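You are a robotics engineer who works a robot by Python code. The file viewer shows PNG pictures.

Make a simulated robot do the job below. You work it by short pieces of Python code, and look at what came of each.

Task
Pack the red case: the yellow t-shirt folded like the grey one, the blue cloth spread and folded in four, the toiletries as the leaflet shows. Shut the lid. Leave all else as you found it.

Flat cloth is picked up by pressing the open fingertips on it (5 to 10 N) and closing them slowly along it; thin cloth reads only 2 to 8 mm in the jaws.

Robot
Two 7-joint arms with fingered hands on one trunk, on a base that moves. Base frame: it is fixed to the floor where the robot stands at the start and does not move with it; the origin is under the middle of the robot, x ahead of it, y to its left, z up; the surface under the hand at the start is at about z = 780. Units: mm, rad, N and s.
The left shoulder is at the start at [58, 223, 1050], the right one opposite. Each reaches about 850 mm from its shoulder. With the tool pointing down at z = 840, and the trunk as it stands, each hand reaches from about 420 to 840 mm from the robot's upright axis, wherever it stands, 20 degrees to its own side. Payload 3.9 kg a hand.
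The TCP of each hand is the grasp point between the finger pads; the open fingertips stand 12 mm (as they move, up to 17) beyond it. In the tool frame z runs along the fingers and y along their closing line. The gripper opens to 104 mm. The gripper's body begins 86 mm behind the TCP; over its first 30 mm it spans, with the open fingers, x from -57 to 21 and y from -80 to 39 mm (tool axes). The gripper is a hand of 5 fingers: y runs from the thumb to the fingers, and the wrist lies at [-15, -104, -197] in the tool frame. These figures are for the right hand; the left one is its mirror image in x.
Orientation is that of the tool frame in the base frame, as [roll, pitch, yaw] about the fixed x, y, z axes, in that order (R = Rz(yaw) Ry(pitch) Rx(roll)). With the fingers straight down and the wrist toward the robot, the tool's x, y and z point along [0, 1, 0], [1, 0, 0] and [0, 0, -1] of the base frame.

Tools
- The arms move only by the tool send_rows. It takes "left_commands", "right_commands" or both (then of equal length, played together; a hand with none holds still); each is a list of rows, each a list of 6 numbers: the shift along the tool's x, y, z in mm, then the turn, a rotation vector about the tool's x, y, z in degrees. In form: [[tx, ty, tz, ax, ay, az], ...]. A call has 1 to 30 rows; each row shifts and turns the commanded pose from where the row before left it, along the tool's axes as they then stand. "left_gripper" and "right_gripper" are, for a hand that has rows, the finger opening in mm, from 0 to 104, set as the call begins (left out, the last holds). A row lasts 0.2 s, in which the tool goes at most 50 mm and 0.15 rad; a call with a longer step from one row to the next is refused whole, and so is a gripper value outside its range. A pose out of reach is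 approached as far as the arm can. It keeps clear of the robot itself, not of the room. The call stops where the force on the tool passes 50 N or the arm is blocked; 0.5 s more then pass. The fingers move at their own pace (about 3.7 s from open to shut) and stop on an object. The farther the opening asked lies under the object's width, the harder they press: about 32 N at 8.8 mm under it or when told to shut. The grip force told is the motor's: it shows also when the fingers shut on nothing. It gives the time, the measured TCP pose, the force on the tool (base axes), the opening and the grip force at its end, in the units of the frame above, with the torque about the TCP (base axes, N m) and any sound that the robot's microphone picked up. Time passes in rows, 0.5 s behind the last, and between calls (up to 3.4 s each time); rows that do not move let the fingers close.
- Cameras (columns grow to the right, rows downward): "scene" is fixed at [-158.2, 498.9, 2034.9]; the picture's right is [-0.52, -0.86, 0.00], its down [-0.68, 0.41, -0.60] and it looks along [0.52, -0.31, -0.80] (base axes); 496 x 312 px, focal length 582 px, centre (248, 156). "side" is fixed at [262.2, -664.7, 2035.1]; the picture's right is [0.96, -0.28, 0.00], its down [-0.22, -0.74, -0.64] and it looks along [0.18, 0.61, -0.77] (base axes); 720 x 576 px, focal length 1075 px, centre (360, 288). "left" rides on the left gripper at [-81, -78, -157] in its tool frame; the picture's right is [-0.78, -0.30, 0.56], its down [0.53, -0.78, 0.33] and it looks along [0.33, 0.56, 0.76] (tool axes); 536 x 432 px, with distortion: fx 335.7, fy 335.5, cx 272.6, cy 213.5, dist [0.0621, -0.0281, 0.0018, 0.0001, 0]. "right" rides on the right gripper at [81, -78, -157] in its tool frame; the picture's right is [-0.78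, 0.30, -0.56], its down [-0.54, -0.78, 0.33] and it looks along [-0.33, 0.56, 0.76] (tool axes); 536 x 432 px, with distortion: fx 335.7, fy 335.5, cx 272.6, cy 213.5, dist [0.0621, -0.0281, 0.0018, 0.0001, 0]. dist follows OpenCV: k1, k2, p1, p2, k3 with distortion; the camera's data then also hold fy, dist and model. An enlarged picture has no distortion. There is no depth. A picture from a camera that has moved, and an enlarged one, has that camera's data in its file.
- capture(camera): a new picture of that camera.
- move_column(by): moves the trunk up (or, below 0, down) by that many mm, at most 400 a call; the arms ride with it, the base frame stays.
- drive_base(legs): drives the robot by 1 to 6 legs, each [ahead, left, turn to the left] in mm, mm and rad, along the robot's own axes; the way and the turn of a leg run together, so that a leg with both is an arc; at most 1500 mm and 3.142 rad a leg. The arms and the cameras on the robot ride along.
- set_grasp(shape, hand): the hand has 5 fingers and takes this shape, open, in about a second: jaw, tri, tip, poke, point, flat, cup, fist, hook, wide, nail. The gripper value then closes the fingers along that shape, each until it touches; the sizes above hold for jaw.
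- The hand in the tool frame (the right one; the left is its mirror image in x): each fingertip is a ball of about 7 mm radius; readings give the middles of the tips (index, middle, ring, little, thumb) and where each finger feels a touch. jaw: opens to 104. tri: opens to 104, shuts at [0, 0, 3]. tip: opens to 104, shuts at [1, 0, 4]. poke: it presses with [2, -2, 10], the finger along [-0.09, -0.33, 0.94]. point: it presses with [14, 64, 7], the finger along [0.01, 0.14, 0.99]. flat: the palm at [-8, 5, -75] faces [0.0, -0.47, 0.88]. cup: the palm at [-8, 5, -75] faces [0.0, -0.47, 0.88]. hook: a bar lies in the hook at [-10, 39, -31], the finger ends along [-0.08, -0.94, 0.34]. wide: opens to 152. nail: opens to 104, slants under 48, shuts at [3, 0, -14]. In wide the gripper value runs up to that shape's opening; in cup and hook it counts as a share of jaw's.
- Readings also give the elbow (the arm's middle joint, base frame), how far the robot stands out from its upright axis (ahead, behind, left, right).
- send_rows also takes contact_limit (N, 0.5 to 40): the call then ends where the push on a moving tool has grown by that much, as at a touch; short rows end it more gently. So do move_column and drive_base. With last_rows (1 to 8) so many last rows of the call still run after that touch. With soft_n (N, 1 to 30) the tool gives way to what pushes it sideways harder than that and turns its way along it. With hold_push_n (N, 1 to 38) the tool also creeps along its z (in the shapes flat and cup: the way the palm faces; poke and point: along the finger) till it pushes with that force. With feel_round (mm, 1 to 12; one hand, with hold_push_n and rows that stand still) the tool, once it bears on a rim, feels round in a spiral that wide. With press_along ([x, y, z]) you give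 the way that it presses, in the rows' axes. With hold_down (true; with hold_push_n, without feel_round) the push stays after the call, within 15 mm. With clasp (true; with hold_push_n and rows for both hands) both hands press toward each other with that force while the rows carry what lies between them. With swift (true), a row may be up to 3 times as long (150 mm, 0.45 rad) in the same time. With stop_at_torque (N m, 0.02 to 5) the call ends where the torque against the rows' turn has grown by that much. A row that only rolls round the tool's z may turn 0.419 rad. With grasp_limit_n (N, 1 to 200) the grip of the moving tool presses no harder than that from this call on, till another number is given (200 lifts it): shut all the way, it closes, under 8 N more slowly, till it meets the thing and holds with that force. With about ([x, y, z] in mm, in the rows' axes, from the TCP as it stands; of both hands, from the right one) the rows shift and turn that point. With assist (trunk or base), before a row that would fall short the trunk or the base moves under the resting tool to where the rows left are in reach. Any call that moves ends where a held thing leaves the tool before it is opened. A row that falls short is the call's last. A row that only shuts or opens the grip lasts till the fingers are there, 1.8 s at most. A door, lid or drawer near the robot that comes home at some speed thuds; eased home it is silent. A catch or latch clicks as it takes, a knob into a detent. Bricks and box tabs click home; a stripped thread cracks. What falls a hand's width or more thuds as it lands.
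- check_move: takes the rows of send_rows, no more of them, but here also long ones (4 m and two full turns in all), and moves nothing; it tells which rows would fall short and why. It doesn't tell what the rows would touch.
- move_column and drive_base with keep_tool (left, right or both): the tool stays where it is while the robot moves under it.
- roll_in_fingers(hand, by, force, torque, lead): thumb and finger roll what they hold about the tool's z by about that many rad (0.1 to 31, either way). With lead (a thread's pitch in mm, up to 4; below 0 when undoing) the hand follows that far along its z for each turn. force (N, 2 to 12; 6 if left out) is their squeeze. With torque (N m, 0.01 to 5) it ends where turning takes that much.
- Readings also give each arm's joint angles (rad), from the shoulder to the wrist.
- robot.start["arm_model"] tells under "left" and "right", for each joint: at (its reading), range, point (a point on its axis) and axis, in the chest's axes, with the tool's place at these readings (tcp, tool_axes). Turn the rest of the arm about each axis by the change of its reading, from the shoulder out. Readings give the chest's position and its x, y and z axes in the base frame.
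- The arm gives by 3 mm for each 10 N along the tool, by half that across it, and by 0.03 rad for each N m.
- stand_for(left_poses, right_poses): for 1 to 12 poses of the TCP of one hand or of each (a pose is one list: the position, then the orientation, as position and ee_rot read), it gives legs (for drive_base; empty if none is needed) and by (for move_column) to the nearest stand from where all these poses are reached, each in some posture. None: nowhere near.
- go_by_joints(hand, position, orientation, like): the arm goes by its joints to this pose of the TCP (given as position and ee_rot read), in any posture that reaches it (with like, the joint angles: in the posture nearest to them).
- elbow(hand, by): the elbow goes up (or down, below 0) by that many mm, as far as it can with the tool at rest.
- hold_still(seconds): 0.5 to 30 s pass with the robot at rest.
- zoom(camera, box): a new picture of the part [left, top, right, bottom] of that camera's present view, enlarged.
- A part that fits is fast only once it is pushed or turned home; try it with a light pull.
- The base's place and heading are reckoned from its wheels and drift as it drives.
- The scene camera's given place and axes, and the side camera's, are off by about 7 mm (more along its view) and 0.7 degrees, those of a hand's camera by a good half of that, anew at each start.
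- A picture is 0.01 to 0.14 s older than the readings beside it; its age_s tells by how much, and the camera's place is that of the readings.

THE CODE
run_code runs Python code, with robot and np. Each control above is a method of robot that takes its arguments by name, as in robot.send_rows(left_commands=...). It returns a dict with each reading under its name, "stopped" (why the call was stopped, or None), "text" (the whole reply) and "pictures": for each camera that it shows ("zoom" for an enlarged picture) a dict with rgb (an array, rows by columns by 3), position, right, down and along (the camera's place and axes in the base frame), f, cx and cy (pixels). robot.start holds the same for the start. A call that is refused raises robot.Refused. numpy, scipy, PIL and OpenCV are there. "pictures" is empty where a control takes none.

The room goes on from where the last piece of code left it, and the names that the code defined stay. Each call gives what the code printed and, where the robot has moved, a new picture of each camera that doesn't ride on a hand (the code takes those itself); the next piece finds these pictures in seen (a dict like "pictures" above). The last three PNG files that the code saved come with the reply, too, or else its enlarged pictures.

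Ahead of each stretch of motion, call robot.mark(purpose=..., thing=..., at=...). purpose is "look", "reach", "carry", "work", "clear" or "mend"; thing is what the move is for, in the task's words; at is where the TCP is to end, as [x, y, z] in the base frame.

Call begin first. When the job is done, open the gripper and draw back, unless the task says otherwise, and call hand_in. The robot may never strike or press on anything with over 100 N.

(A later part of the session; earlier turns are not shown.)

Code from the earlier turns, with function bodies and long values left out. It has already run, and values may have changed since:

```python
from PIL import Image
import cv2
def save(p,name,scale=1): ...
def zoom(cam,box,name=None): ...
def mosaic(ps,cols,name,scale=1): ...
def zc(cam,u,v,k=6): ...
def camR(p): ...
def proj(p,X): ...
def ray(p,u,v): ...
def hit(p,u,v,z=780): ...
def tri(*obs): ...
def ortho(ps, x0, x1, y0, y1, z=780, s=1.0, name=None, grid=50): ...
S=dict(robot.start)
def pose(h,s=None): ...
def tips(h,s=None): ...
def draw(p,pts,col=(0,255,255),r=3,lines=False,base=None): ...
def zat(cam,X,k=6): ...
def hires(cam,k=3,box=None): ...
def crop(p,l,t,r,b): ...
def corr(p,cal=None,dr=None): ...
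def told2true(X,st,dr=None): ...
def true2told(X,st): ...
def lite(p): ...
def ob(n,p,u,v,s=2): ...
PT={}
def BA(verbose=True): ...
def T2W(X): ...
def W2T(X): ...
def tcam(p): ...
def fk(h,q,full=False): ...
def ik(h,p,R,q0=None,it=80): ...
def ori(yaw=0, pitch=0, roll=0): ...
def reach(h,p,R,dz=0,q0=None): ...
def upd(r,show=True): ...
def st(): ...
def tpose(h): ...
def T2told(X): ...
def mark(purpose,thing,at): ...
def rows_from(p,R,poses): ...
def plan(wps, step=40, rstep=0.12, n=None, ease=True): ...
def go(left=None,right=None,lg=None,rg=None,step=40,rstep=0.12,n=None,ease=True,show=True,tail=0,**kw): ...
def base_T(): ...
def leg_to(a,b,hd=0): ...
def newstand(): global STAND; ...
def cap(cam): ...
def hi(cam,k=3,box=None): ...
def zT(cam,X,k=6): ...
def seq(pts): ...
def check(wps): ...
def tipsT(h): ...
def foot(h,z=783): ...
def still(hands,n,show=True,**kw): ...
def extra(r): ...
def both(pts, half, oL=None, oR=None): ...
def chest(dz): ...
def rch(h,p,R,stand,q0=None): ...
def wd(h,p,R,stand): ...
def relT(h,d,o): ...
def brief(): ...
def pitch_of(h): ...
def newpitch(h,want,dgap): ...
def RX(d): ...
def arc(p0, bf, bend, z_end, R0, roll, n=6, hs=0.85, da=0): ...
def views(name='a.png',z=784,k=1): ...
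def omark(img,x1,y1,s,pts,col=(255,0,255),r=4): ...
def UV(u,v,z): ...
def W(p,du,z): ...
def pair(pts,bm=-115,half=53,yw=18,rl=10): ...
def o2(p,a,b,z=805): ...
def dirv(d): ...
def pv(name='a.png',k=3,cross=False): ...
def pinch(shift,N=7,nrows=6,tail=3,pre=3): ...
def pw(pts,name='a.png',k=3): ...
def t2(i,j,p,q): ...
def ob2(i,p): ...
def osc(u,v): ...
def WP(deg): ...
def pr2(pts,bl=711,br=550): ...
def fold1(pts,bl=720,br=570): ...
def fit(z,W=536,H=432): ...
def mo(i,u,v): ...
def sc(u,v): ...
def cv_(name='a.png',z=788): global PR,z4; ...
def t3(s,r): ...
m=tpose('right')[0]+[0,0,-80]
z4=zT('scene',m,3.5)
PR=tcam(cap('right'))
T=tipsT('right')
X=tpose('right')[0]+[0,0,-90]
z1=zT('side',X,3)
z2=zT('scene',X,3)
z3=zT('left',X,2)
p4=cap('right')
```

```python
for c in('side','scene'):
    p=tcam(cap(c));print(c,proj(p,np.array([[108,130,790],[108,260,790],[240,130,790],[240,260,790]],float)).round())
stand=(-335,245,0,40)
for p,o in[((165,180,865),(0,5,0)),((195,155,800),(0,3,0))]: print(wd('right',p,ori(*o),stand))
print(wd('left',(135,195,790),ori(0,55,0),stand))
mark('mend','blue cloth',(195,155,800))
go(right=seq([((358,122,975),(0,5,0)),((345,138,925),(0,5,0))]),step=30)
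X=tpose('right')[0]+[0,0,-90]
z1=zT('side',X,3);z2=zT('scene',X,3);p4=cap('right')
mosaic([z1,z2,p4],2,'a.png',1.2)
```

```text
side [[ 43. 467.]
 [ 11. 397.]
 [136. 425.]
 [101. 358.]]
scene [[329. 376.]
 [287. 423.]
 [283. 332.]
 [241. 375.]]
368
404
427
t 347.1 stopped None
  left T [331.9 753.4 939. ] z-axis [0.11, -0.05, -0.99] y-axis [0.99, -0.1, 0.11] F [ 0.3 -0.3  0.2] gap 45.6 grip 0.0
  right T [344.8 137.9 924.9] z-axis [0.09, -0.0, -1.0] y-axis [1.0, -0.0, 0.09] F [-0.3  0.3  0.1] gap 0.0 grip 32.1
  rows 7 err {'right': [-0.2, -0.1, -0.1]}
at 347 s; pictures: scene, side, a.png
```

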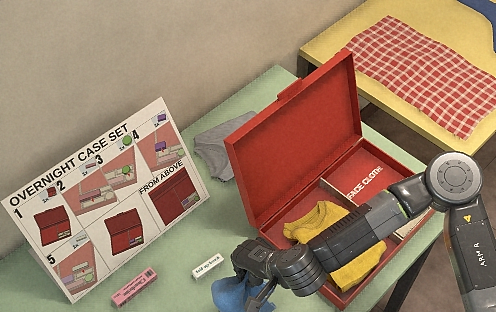

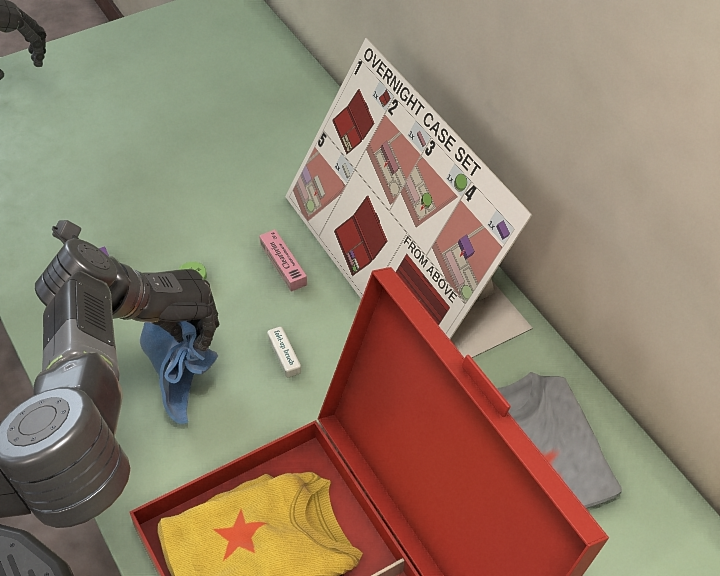

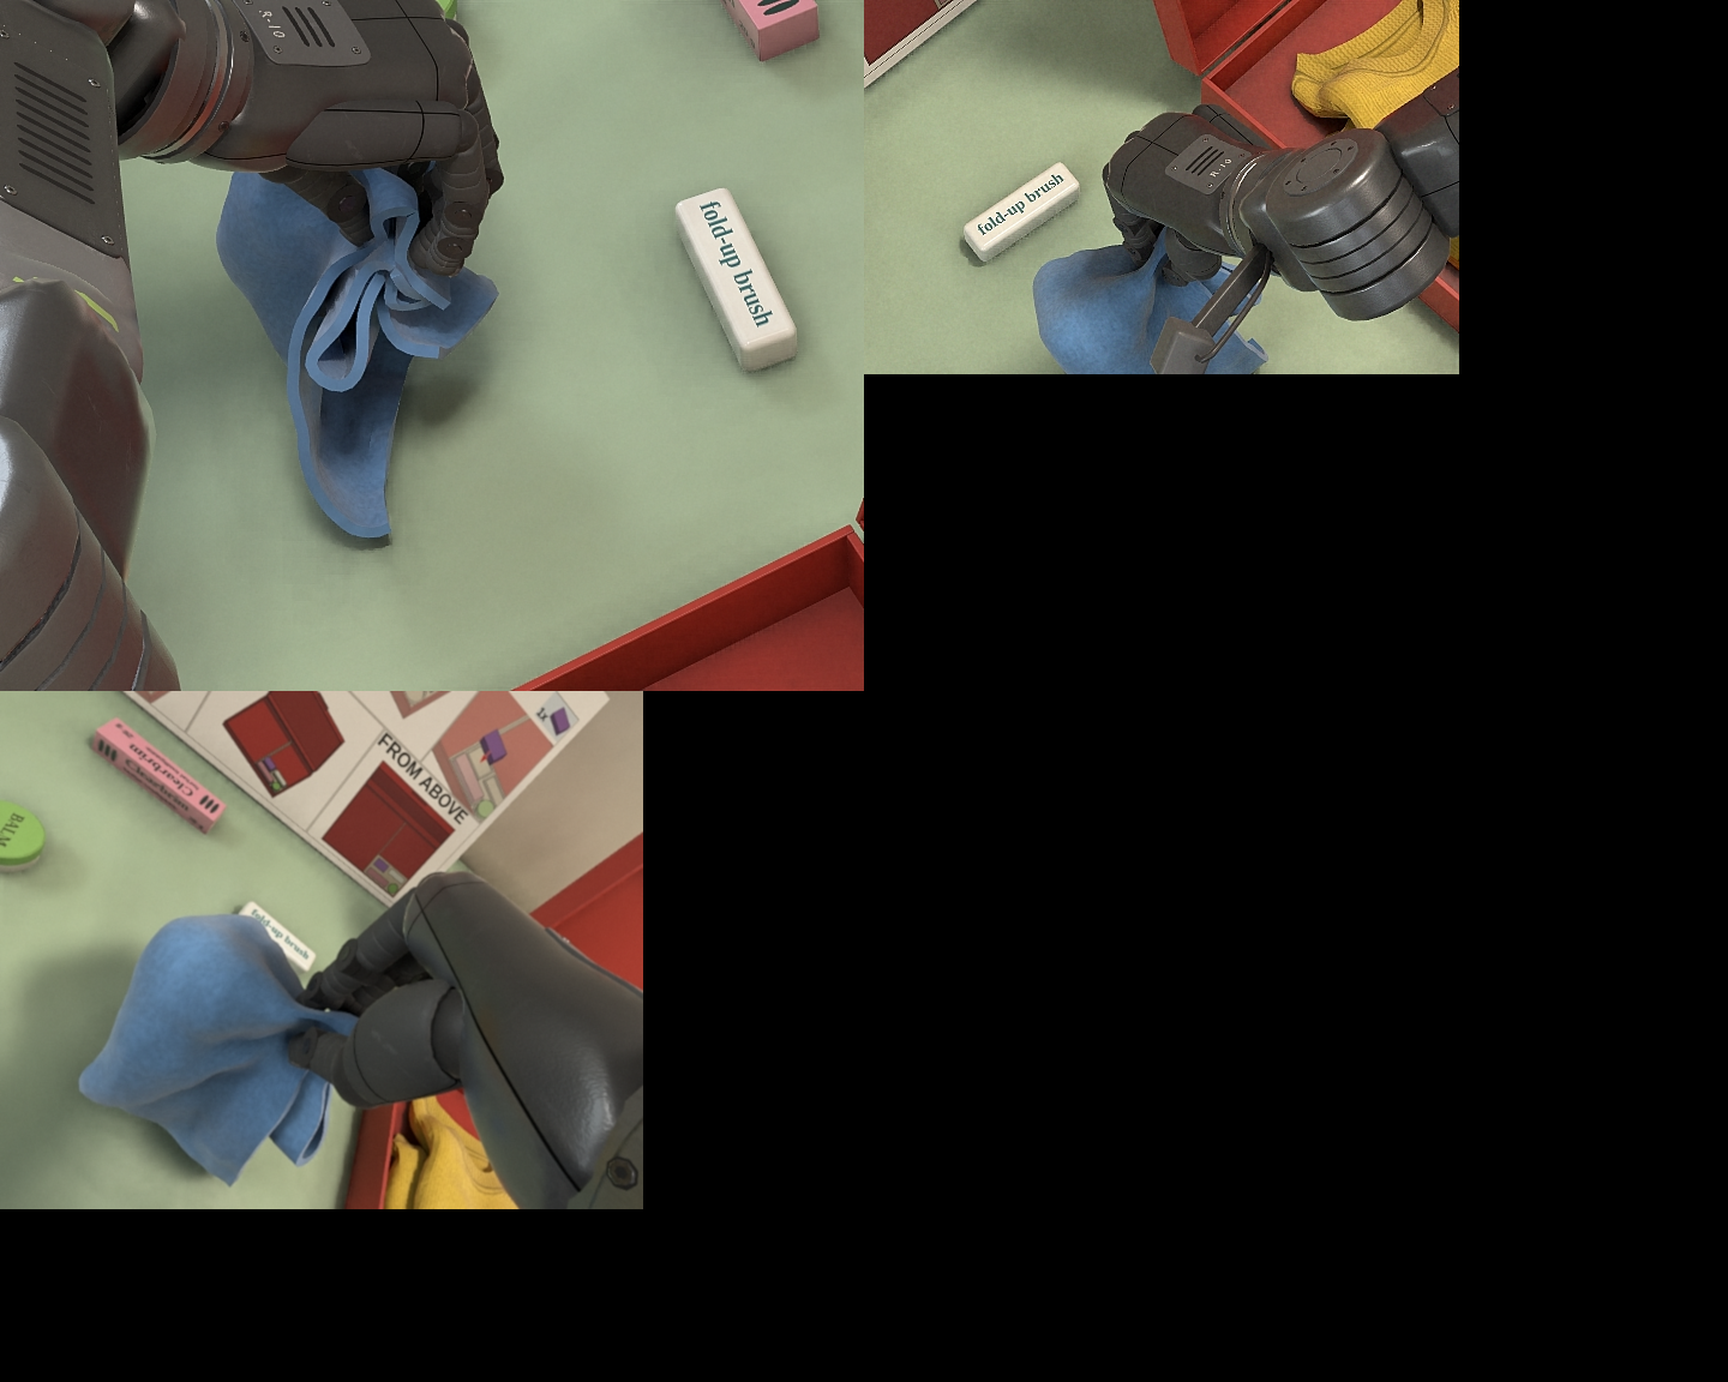

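```python
st();print(base_T())
ps=tcam(z1);pc=tcam(z2);pr=tcam(p4)
print('D',hit(ps,389/1.2,538/1.2,785),hit(pc,(1267-864)/1.2,352/1.2,785))
print('G',tri((pr,81/1.2,(1085-691)/1.2),(ps,219/1.2,240/1.2)))
print('tcp in side',proj(ps,tpose('right')[0])*1.2)
print({k:W2T(v).round(1).tolist() for k,v in PT.items()})
```

```text
t 347.1 stopped None
  left T [331.9 753.4 939. ] z-axis [0.11, -0.05, -0.99] y-axis [0.99, -0.1, 0.11] F [ 0.3 -0.3  0.2] gap 45.6 grip 0.0
  right T [344.8 137.9 924.9] z-axis [0.09, -0.0, -1.0] y-axis [1.0, -0.0, 0.09] F [-0.3  0.3  0.1] gap 0.0 grip 32.1
(array([-175.8,  245.3]), np.float64(-0.007470822035649832))
D [303.1  99.5 785. ] [294.4  94.  785. ]
G (array([292.9, 207.9, 857.3]), array([2.1, 2.1]))
tcp in side [404.1 200.5]
{'Hletter': [360.9, -390.1, 778.8], 'Lix0': [596.0, -8.1, 1063.3], 'Lth0': [481.0, 24.8, 1063.9], 'Rix0': [469.0, -457.1, 1126.7], 'Rth0': [351.6, -434.4, 1128.0], 'Ttop': [327.2, -60.0, 782.7], 'a2': [710.0, 260.0, 940.5], 'a3': [709.4, 159.1, 940.3], 'a5': [644.3, 361.4, 826.0], 'baseBL': [450.8, -3.3, 817.1], 'baseBR': [451.0, -412.3, 817.0], 'blueC': [343.6, 19.7, 787.8], 'g4': [694.6, 17.2, 917.2], 'g5': [635.1, 358.9, 811.5], 'leafTL': [770.9, 418.7, 1045.6], 'leafTR': [768.8, 0.1, 1044.1], 'lidLback': [561.2, -2.9, 1065.7], 'lidLrim': [533.8, -3.8, 1075.1], 'lidRback': [561.4, -412.5, 1067.0], 'lidRrim': [535.6, -411.7, 1074.6], 'p1TL': [755.8, 409.9, 1019.4], 'p4TR': [753.3, 8.4, 1017.9], 'pinkBR': [564.8, 240.4, 800.5], 'standBR': [812.9, 0.3, 780.5], 'ytab': [838.8, -587.7, 779.0], 'Rth1': [262.6, 314.8, 1127.6], 'blueA': [277.8, 254.0, 794.6], 'blueB': [432.4, 185.7, 786.6], 'colL': [610.1, 688.0, 781.9], 'colR': [610.4, 578.8, 781.3], 'leafBL': [621.6, 419.7, 785.5], 'leafBR': [621.3, 0.3, 783.1], 'pinkBL':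 [567.2, 348.6, 802.2], 'pinkFL': [540.4, 350.6, 801.3], 'pinkFR': [538.9, 241.3, 800.1], 'purBL': [323.6, 448.9, 801.3], 'purBR': [318.8, 390.2, 800.6], 'purFR': [283.4, 392.7, 801.9], 'st1': [494.9, 633.1, 786.3], 'st2': [468.7, 596.7, 786.6], 'st3': [426.7, 610.2, 786.3], 'st4': [426.5, 655.1, 785.6], 'st5': [468.6, 668.8, 786.1], 'divB': [443.6, -229.2, 819.3], 'tabR': [556.7, -246.3, 1086.0]}
at 347 s; pictures: none, as the robot has not moved
```

```python
mark('mend','blue cloth',(195,155,800))
upd(robot.drive_base(legs=[leg_to(-326,245,0)]));newstand();print(base_T())
go(right=seq([((182,158,890),(0,5,0)),((172,172,862),(0,5,0))]),step=25)
X=tpose('right')[0]+[0,0,-50]
z1=zT('side',X,3);p4=cap('right')
mosaic([z1,p4],2,'a.png',1.3)
```

```text
t 349.3 stopped None
  left T [180.4 758.1 938.7] z-axis [0.1, -0.05, -0.99] y-axis [0.99, -0.09, 0.11] F [ 0.5 -0.4 -0.1] gap 45.8 grip 0.1
  right T [198.6 142.5 924.8] z-axis [0.09, 0.0, -1.0] y-axis [1.0, 0.01, 0.09] F [-0.3  0.1 -0.2] gap 0.0 grip 31.9
(array([-318.2,  251.2]), np.float64(-0.001470822035649827))
t 350.8 stopped None
  left T [180.1 758.  939.1] z-axis [0.11, -0.05, -0.99] y-axis [0.99, -0.09, 0.11] F [ 0.5 -0.3 -0.1] gap 45.8 grip 0.1
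  right T [171.8 172.3 862.3] z-axis [0.09, 0.0, -1.0] y-axis [1.0, -0.0, 0.09] F [-0.1  0.   0. ] gap 0.0 grip 32.2
  rows 5 err {'right': [-0.2, 0.3, 0.3]}
at 351 s; pictures: scene, side, a.png
```

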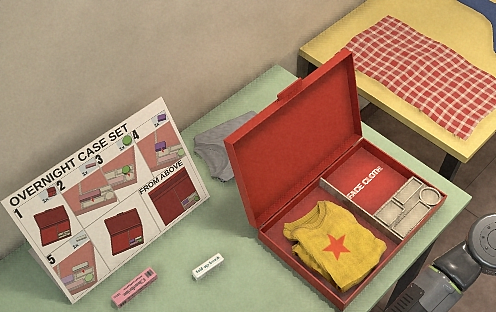

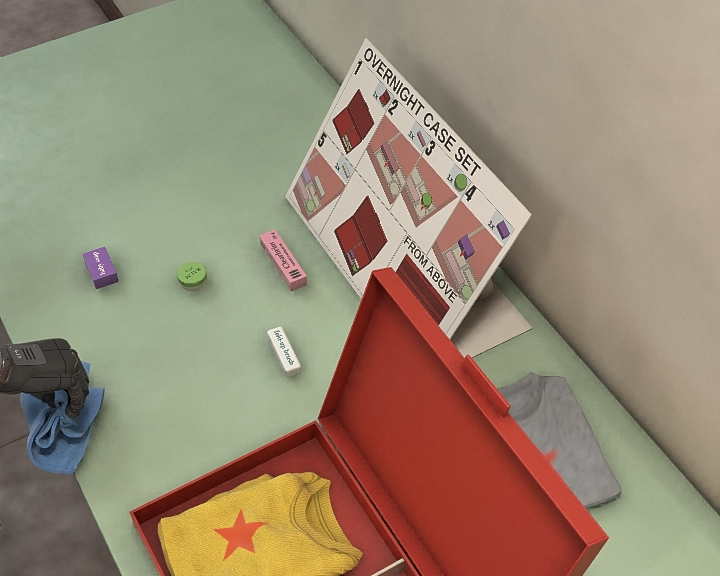

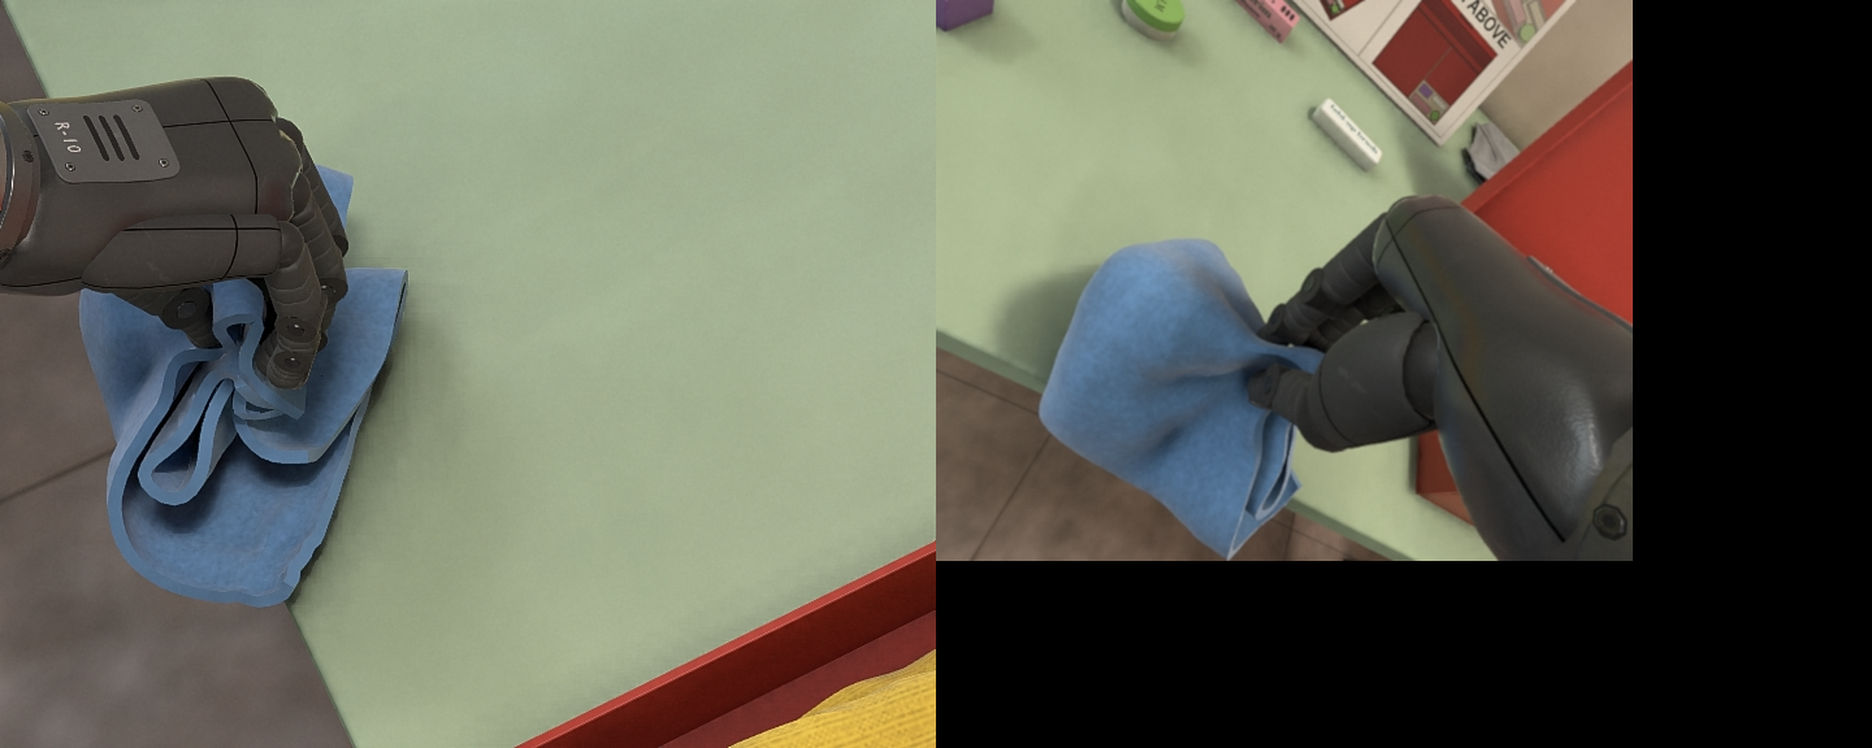

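```python
ps=tcam(z1);pr=tcam(p4)
for n,(u,v),z in[('D',(295,585),788),('F',(407,270),790),('edge1',(290,605),780),('edge2',(355,745),780),('edge3',(48,95),780)]:
    print(n,hit(ps,u/1.3,v/1.3,z))
print('tcp',proj(ps,tpose('right')[0])*1.3, proj(ps,tipsT('right'))*1.3)
for n,(u,v) in [('e1',(940,330)),('e2',(1290,505)),('e3',(1400,555))]: print(n,hit(pr,(u-936)/1.3,v/1.3,780))
print('D?',tri((ps,295/1.3,585/1.3),(pr,(1301-936)/1.3,487/1.3)))
z6=zT('side',tpose('right')[0]+[0,0,-50],6);zr=zT('right',tpose('right')[0]+[-40,-20,-60],2.5)
mosaic([z6,zr],2,'a.png',1.3)
ortho(tcam(z6),60,280,60,300,z=788,s=3.5,grid=20,name='b.png');
```

```text
D [145.2 107.9 788. ]
F [225.9 209.4 790. ]
edge1 [141.3 106.6 780. ]
edge2 [141.1  45.4 780. ]
edge3 [140.1 358.5 780. ]
tcp [257.7 292.5] [[271.3 280.9]
 [285.5 321.6]
 [290.1 356. ]
 [298.1 364. ]
 [220.7 318.2]]
e1 [147.2 292.2 780. ]
e2 [141.5  96.4 780. ]
e3 [143.1   6.4 780. ]
D? (array([146.4, 102.7, 796.6]), array([1.5, 1.5]))
at 351 s; pictures: a.png, b.png
```

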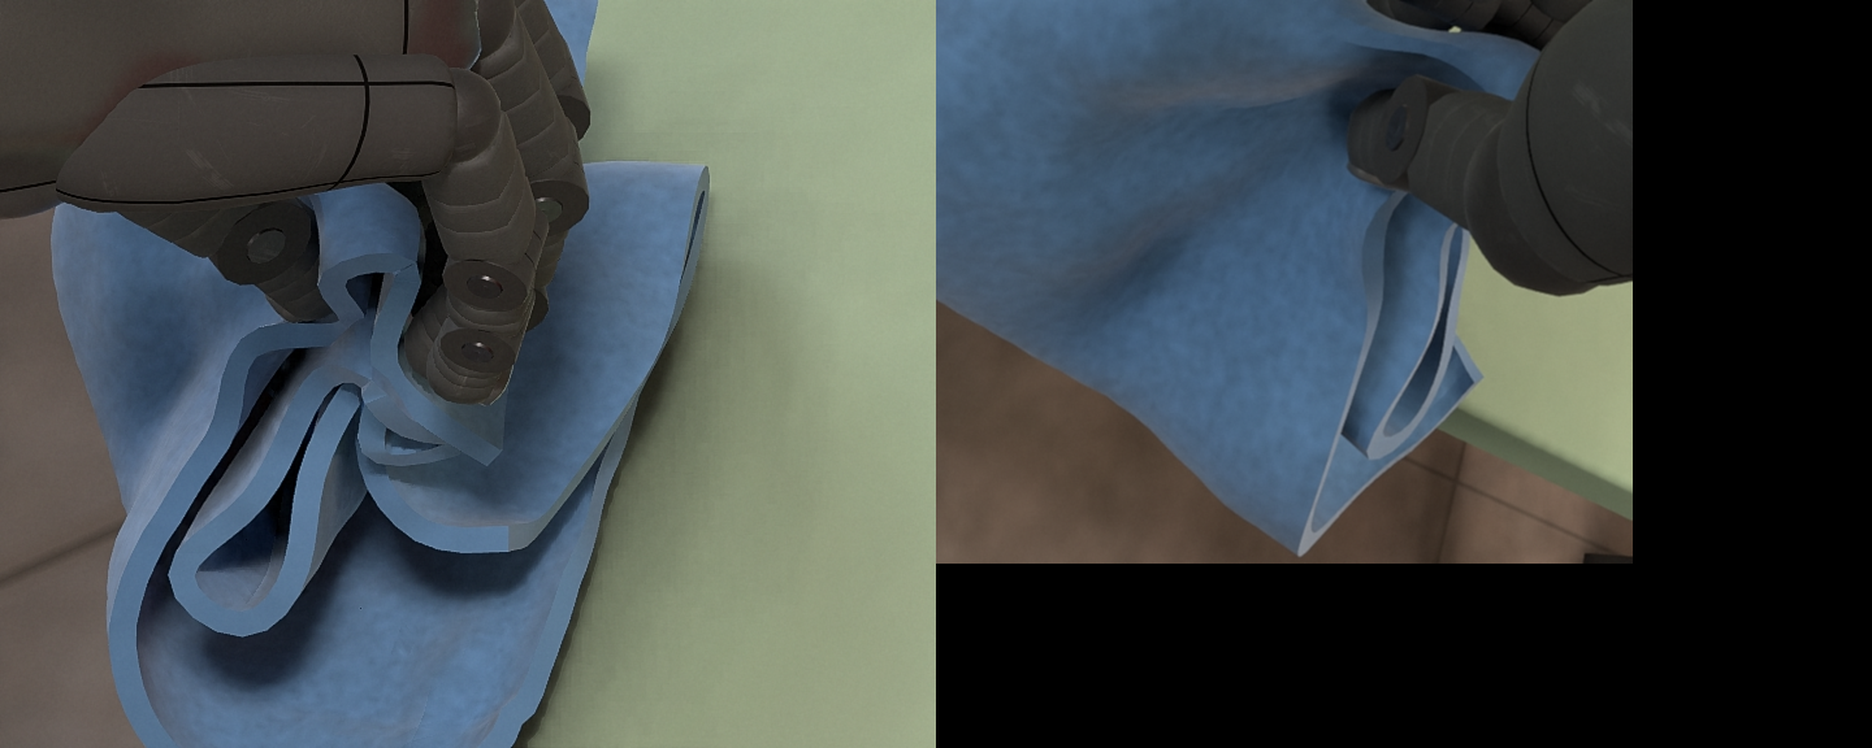

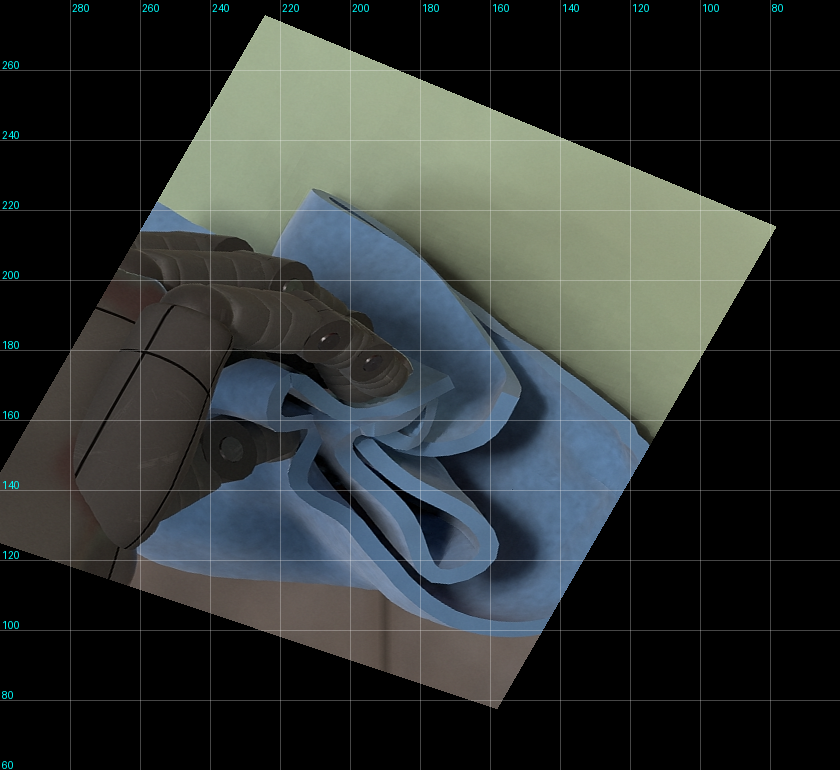

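```python
mark('mend','blue cloth',(225,176,848))
go(right=seq([((190,160,920),(0,5,0)),((250,146,945),(0,5,0)),((298,146,925),(0,5,0)),((276,176,866),(0,5,0)),((228,178,848),(0,5,0))]),step=25)
X=tpose('right')[0]+[0,0,-40]
z1=zT('side',X,4);p4=cap('right')
mosaic([z1,p4],2,'a.png',1.3)
ortho(tcam(z1),80,340,60,300,z=788,s=3.2,grid=20,name='b.png');
```

```text
t 354.2 stopped None
  left T [180.  758.3 939. ] z-axis [0.11, -0.05, -0.99] y-axis [0.99, -0.09, 0.11] F [ 0.3 -0.2  0.1] gap 45.8 grip 0.1
  right T [228.  177.4 847.9] z-axis [0.09, -0.0, -1.0] y-axis [1.0, 0.0, 0.09] F [-0.5  0.4  0.3] gap 0.0 grip 32.6
  rows 15 err {'right': [-0.0, -0.6, -0.1]}
at 354 s; pictures: scene, side, a.png, b.png
```

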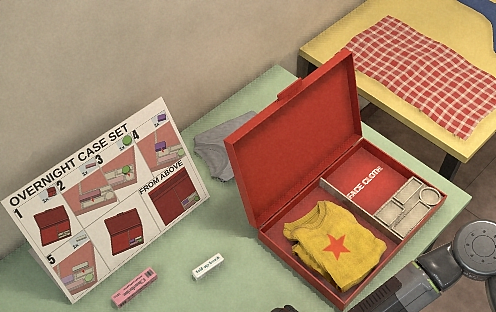

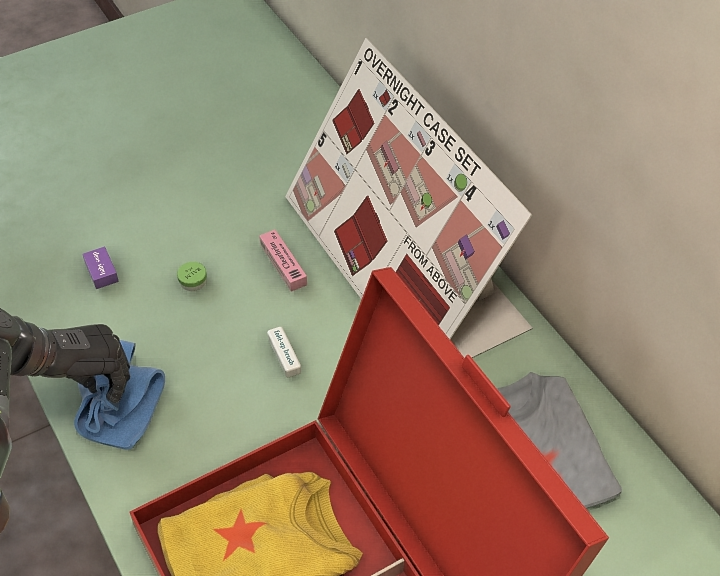

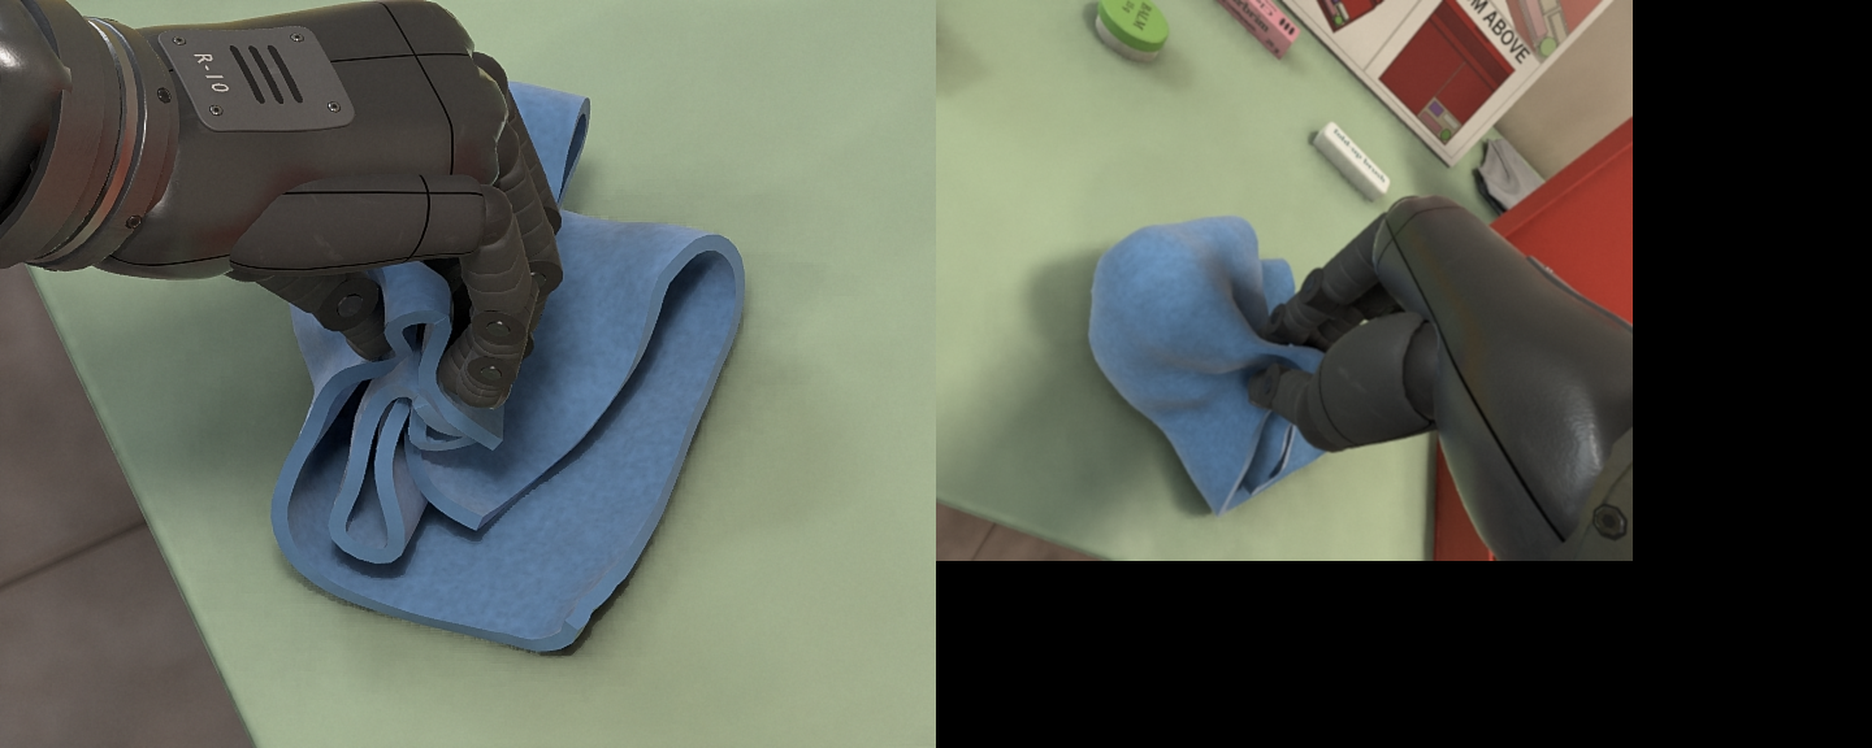

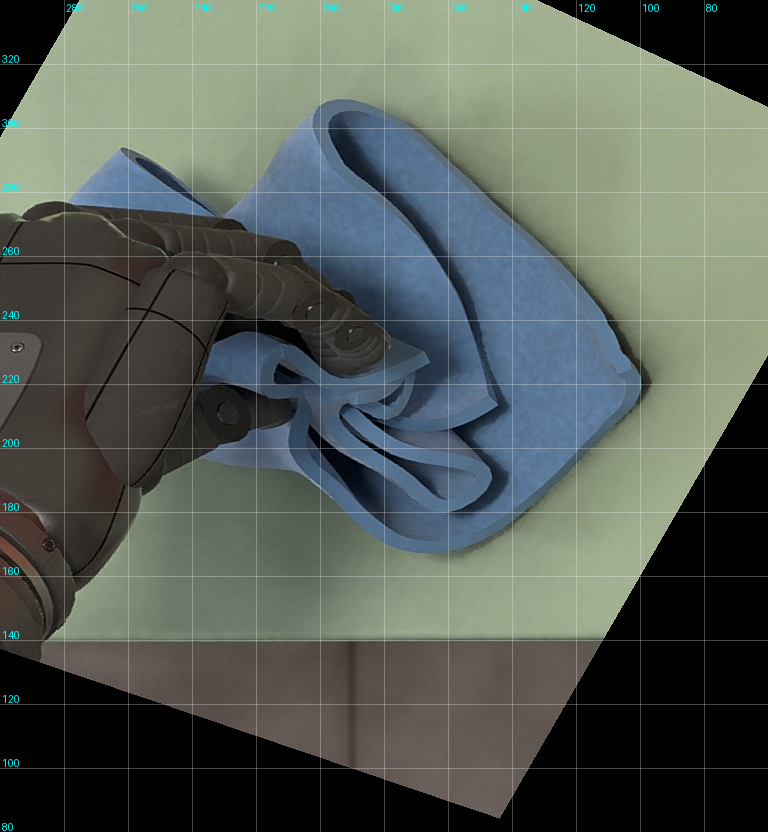

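```python
ps=tcam(z1)
for z in(850,858,866): print(hit(ps,415/1.3,320/1.3,z))
print(wd('right',(200,165,803),ori(-43,3,0),(-318,251,0,40)))
check({'right':seq([((215,176,828),(-22,4,0)),((200,165,806),(-43,3,0))])});
```

```text
[218.2 169.4 850. ]
[217.4 163.5 858. ]
[216.6 157.5 866. ]
443
every row is in reach
at 354 s; pictures: scene, side
```

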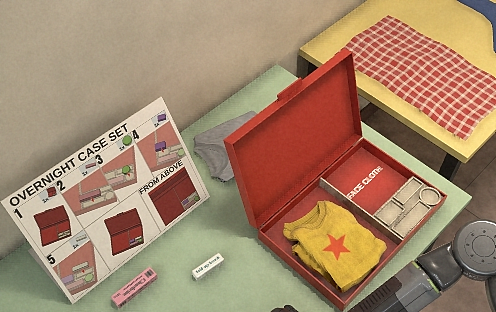

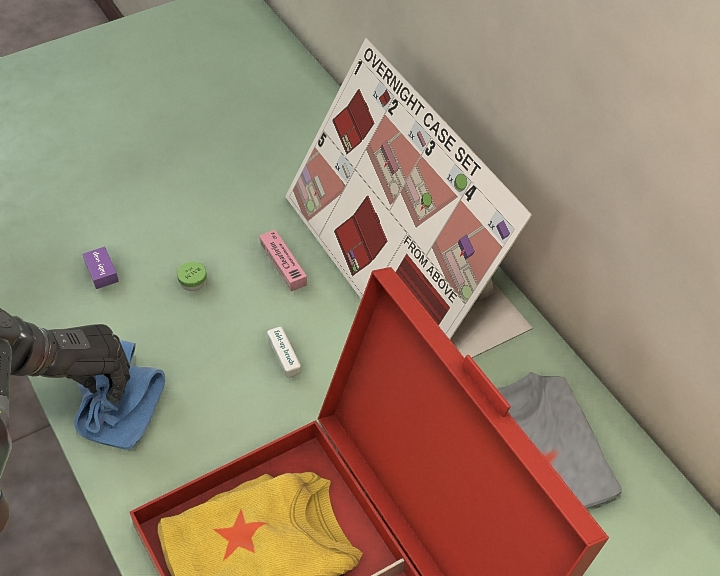

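```python
mark('mend','blue cloth',(204,166,830))
go(right=seq([((217,176,858),(-20,5,0)),((200,171,854),(-43,3,0)),((204,166,830),(-43,3,0))]),step=20)
X=tpose('right')[0]+[10,10,-25]
z1=zT('side',X,5);p4=cap('right')
mosaic([z1,p4],2,'a.png',1.3)
ortho(tcam(z1),100,340,70,310,z=788,s=3.2,grid=20,name='b.png');
```

```text
t 356.7 stopped None
  left T [180.  758.1 939.2] z-axis [0.11, -0.05, -0.99] y-axis [0.99, -0.09, 0.11] F [ 0.4 -0.1  0.2] gap 45.8 grip 0.1
  right T [203.9 166.4 830.5] z-axis [0.04, -0.04, -1.0] y-axis [0.73, -0.68, 0.05] F [-0.6  0.3  0.8] gap 0.0 grip 31.9
  rows 10 err {'right': [-0.1, 0.4, 0.5]}
at 357 s; pictures: scene, side, a.png, b.png
```

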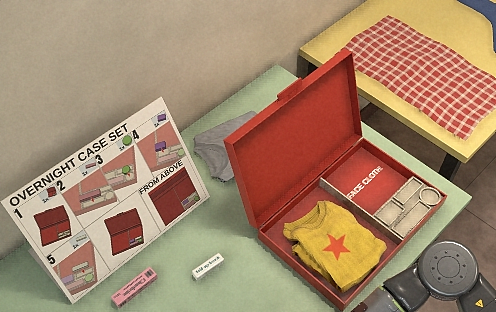

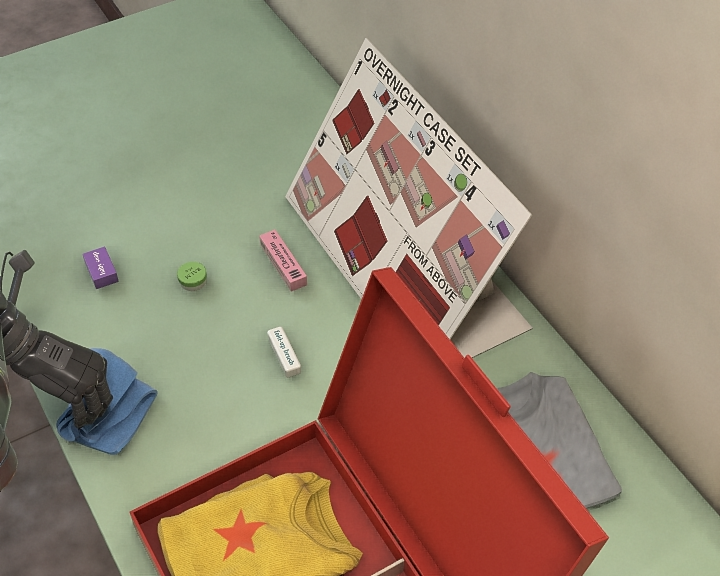

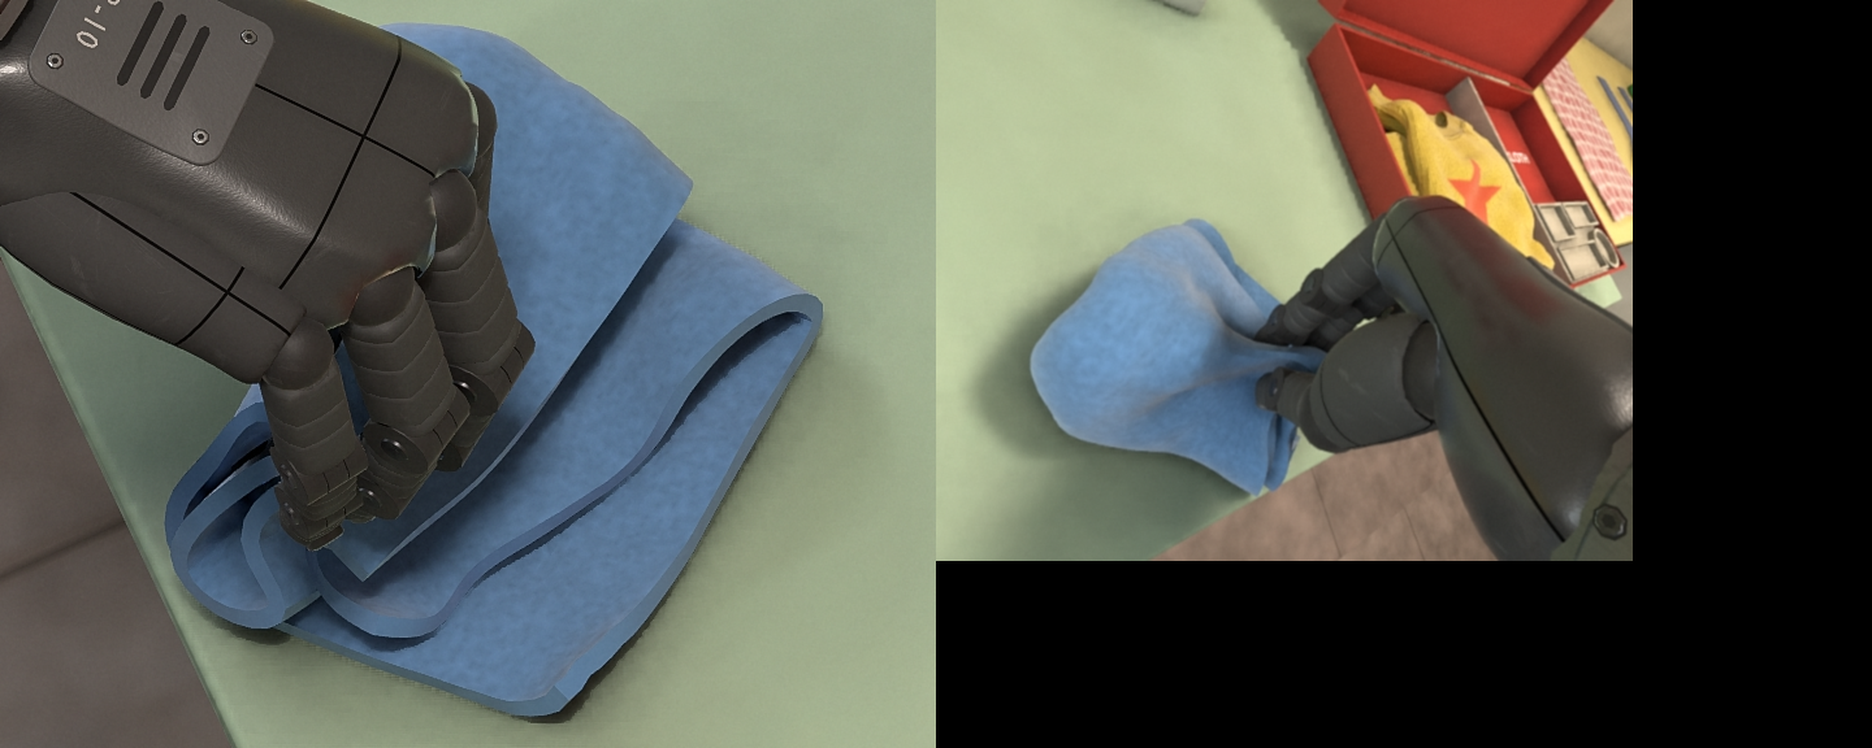

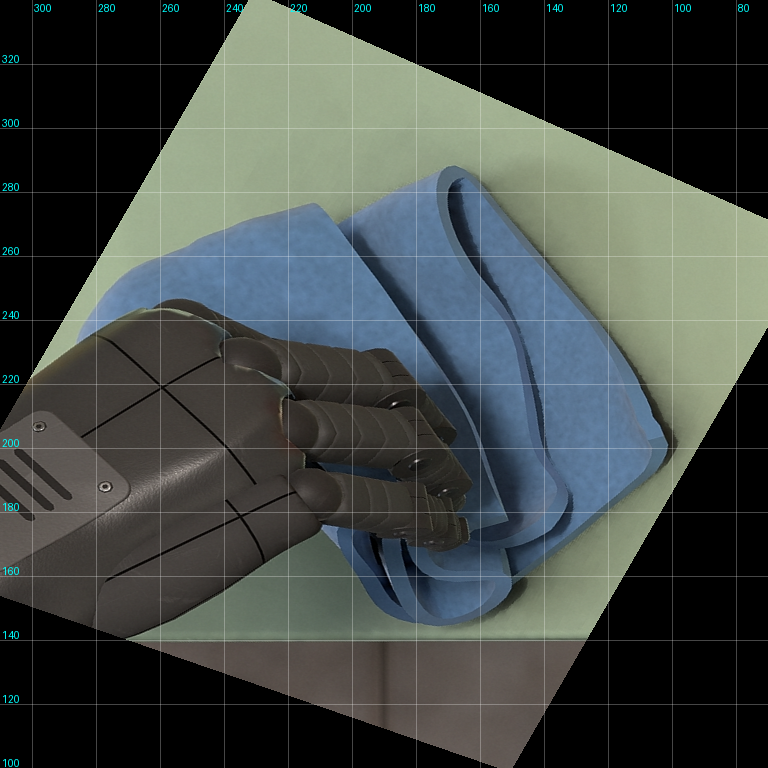

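```python
mark('mend','blue cloth',(220,158,808))
go(right=seq([((215,161,821),(-48,3,0)),((220,158,808),(-50,3,0))]),step=10)
X=tpose('right')[0]+[10,10,-5]
z1=zT('side',X,5);p4=cap('right')
mosaic([z1,p4],2,'a.png',1.3)
ortho(tcam(z1),100,340,70,310,z=795,s=3.2,grid=20,name='b.png');
```

```text
t 358.1 stopped None
  left T [179.3 758.2 939.2] z-axis [0.11, -0.05, -0.99] y-axis [0.99, -0.09, 0.11] F [ 0.3 -0.3  0.2] gap 45.8 grip 0.1
  right T [219.2 158.9 811.4] z-axis [0.04, -0.04, -1.0] y-axis [0.64, -0.77, 0.05] F [-2.6  0.1  9.1] gap 0.0 grip 32.2
  rows 5 err {'right': [-0.8, 0.9, 3.4]}
at 358 s; pictures: scene, side, a.png, b.png
```

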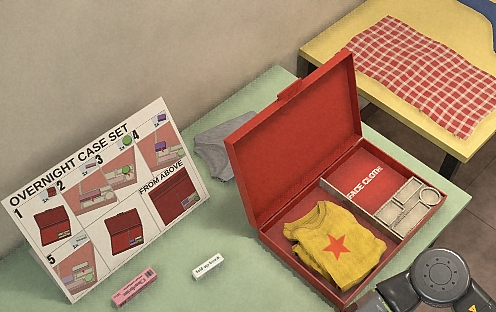

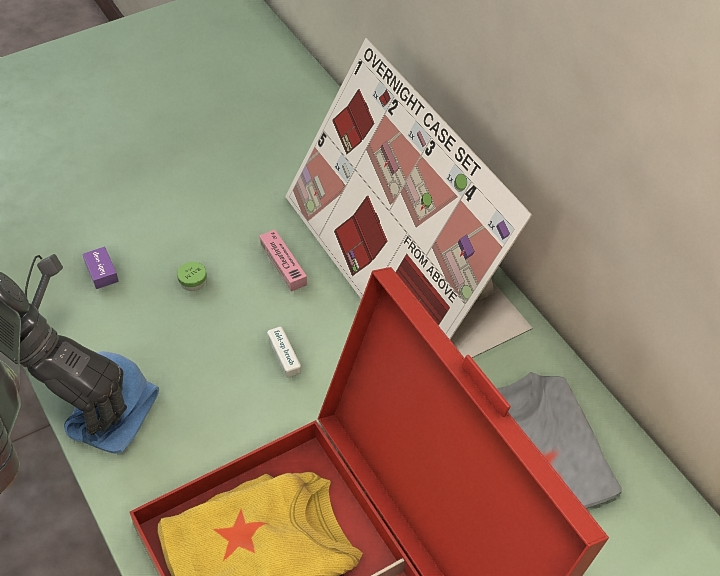

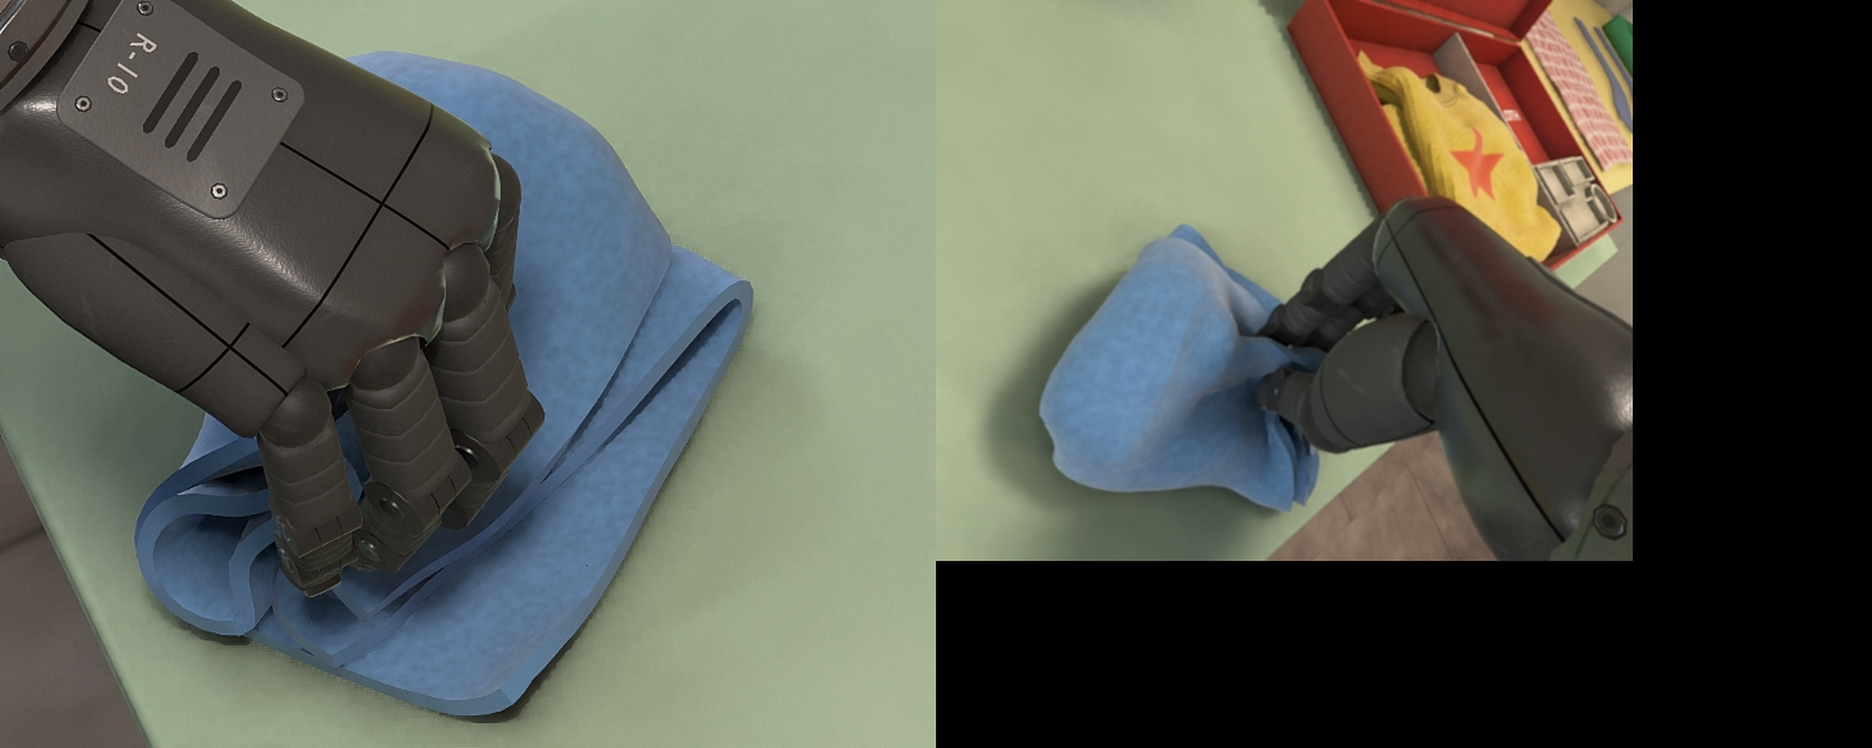

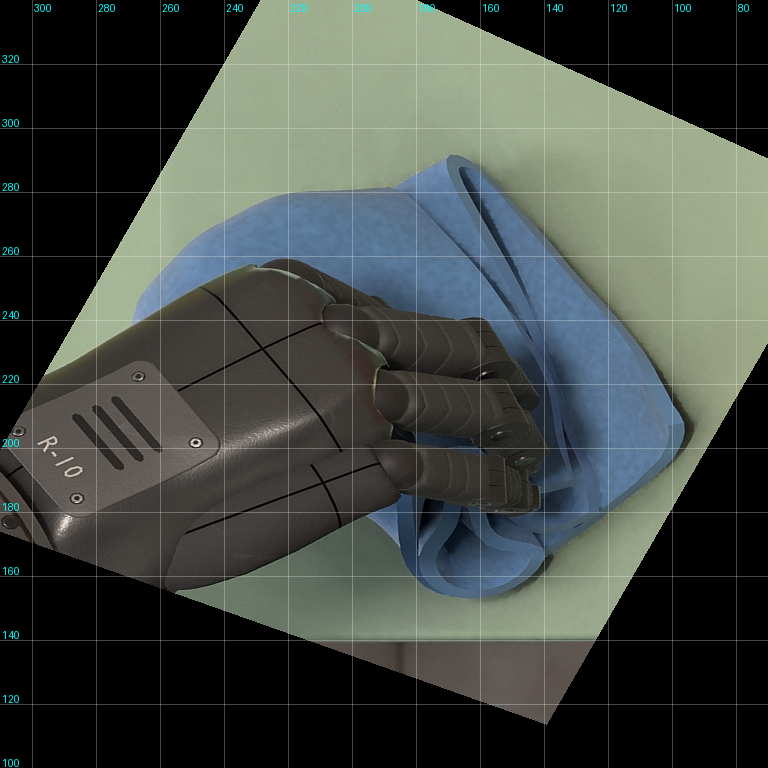

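```python
mark('clear','blue cloth',(170,60,930))
upd(robot.send_rows(right_commands=[[0,1.6,0,0,0,0]]*8,right_gripper=46))
go(right=seq([((226,150,860),(-48,3,0)),((170,60,930),(-20,3,0))]),step=35)
X=np.array([215,190,795.])
z1=zT('side',X,5);p4=cap('right')
mosaic([z1,p4],2,'a.png',1.3)
ortho(tcam(z1),100,340,70,310,z=795,s=3.2,grid=20,name='b.png');
```

```text
t 360.2 stopped None
  left T [179.8 758.3 939. ] z-axis [0.11, -0.05, -0.99] y-axis [0.99, -0.09, 0.11] F [ 0.3 -0.2  0. ] gap 45.8 grip 0.0
  right T [227.8 149.1 809.8] z-axis [0.03, -0.03, -1.0] y-axis [0.64, -0.77, 0.05] F [-1.7  1.2  4.5] gap 46.1 grip 0.0
t 362.3 stopped None
  left T [179.9 758.3 939.1] z-axis [0.11, -0.05, -0.99] y-axis [0.99, -0.09, 0.11] F [ 0.3 -0.1  0.3] gap 45.8 grip 0.0
  right T [169.3  59.7 928.7] z-axis [0.05, -0.02, -1.0] y-axis [0.94, -0.34, 0.06] F [-0.4  0.2  0.2] gap 45.1 grip 0.0
  rows 8 err {'right': [-0.7, -0.3, -1.3]}
at 362 s; pictures: scene, side, a.png, b.png
```

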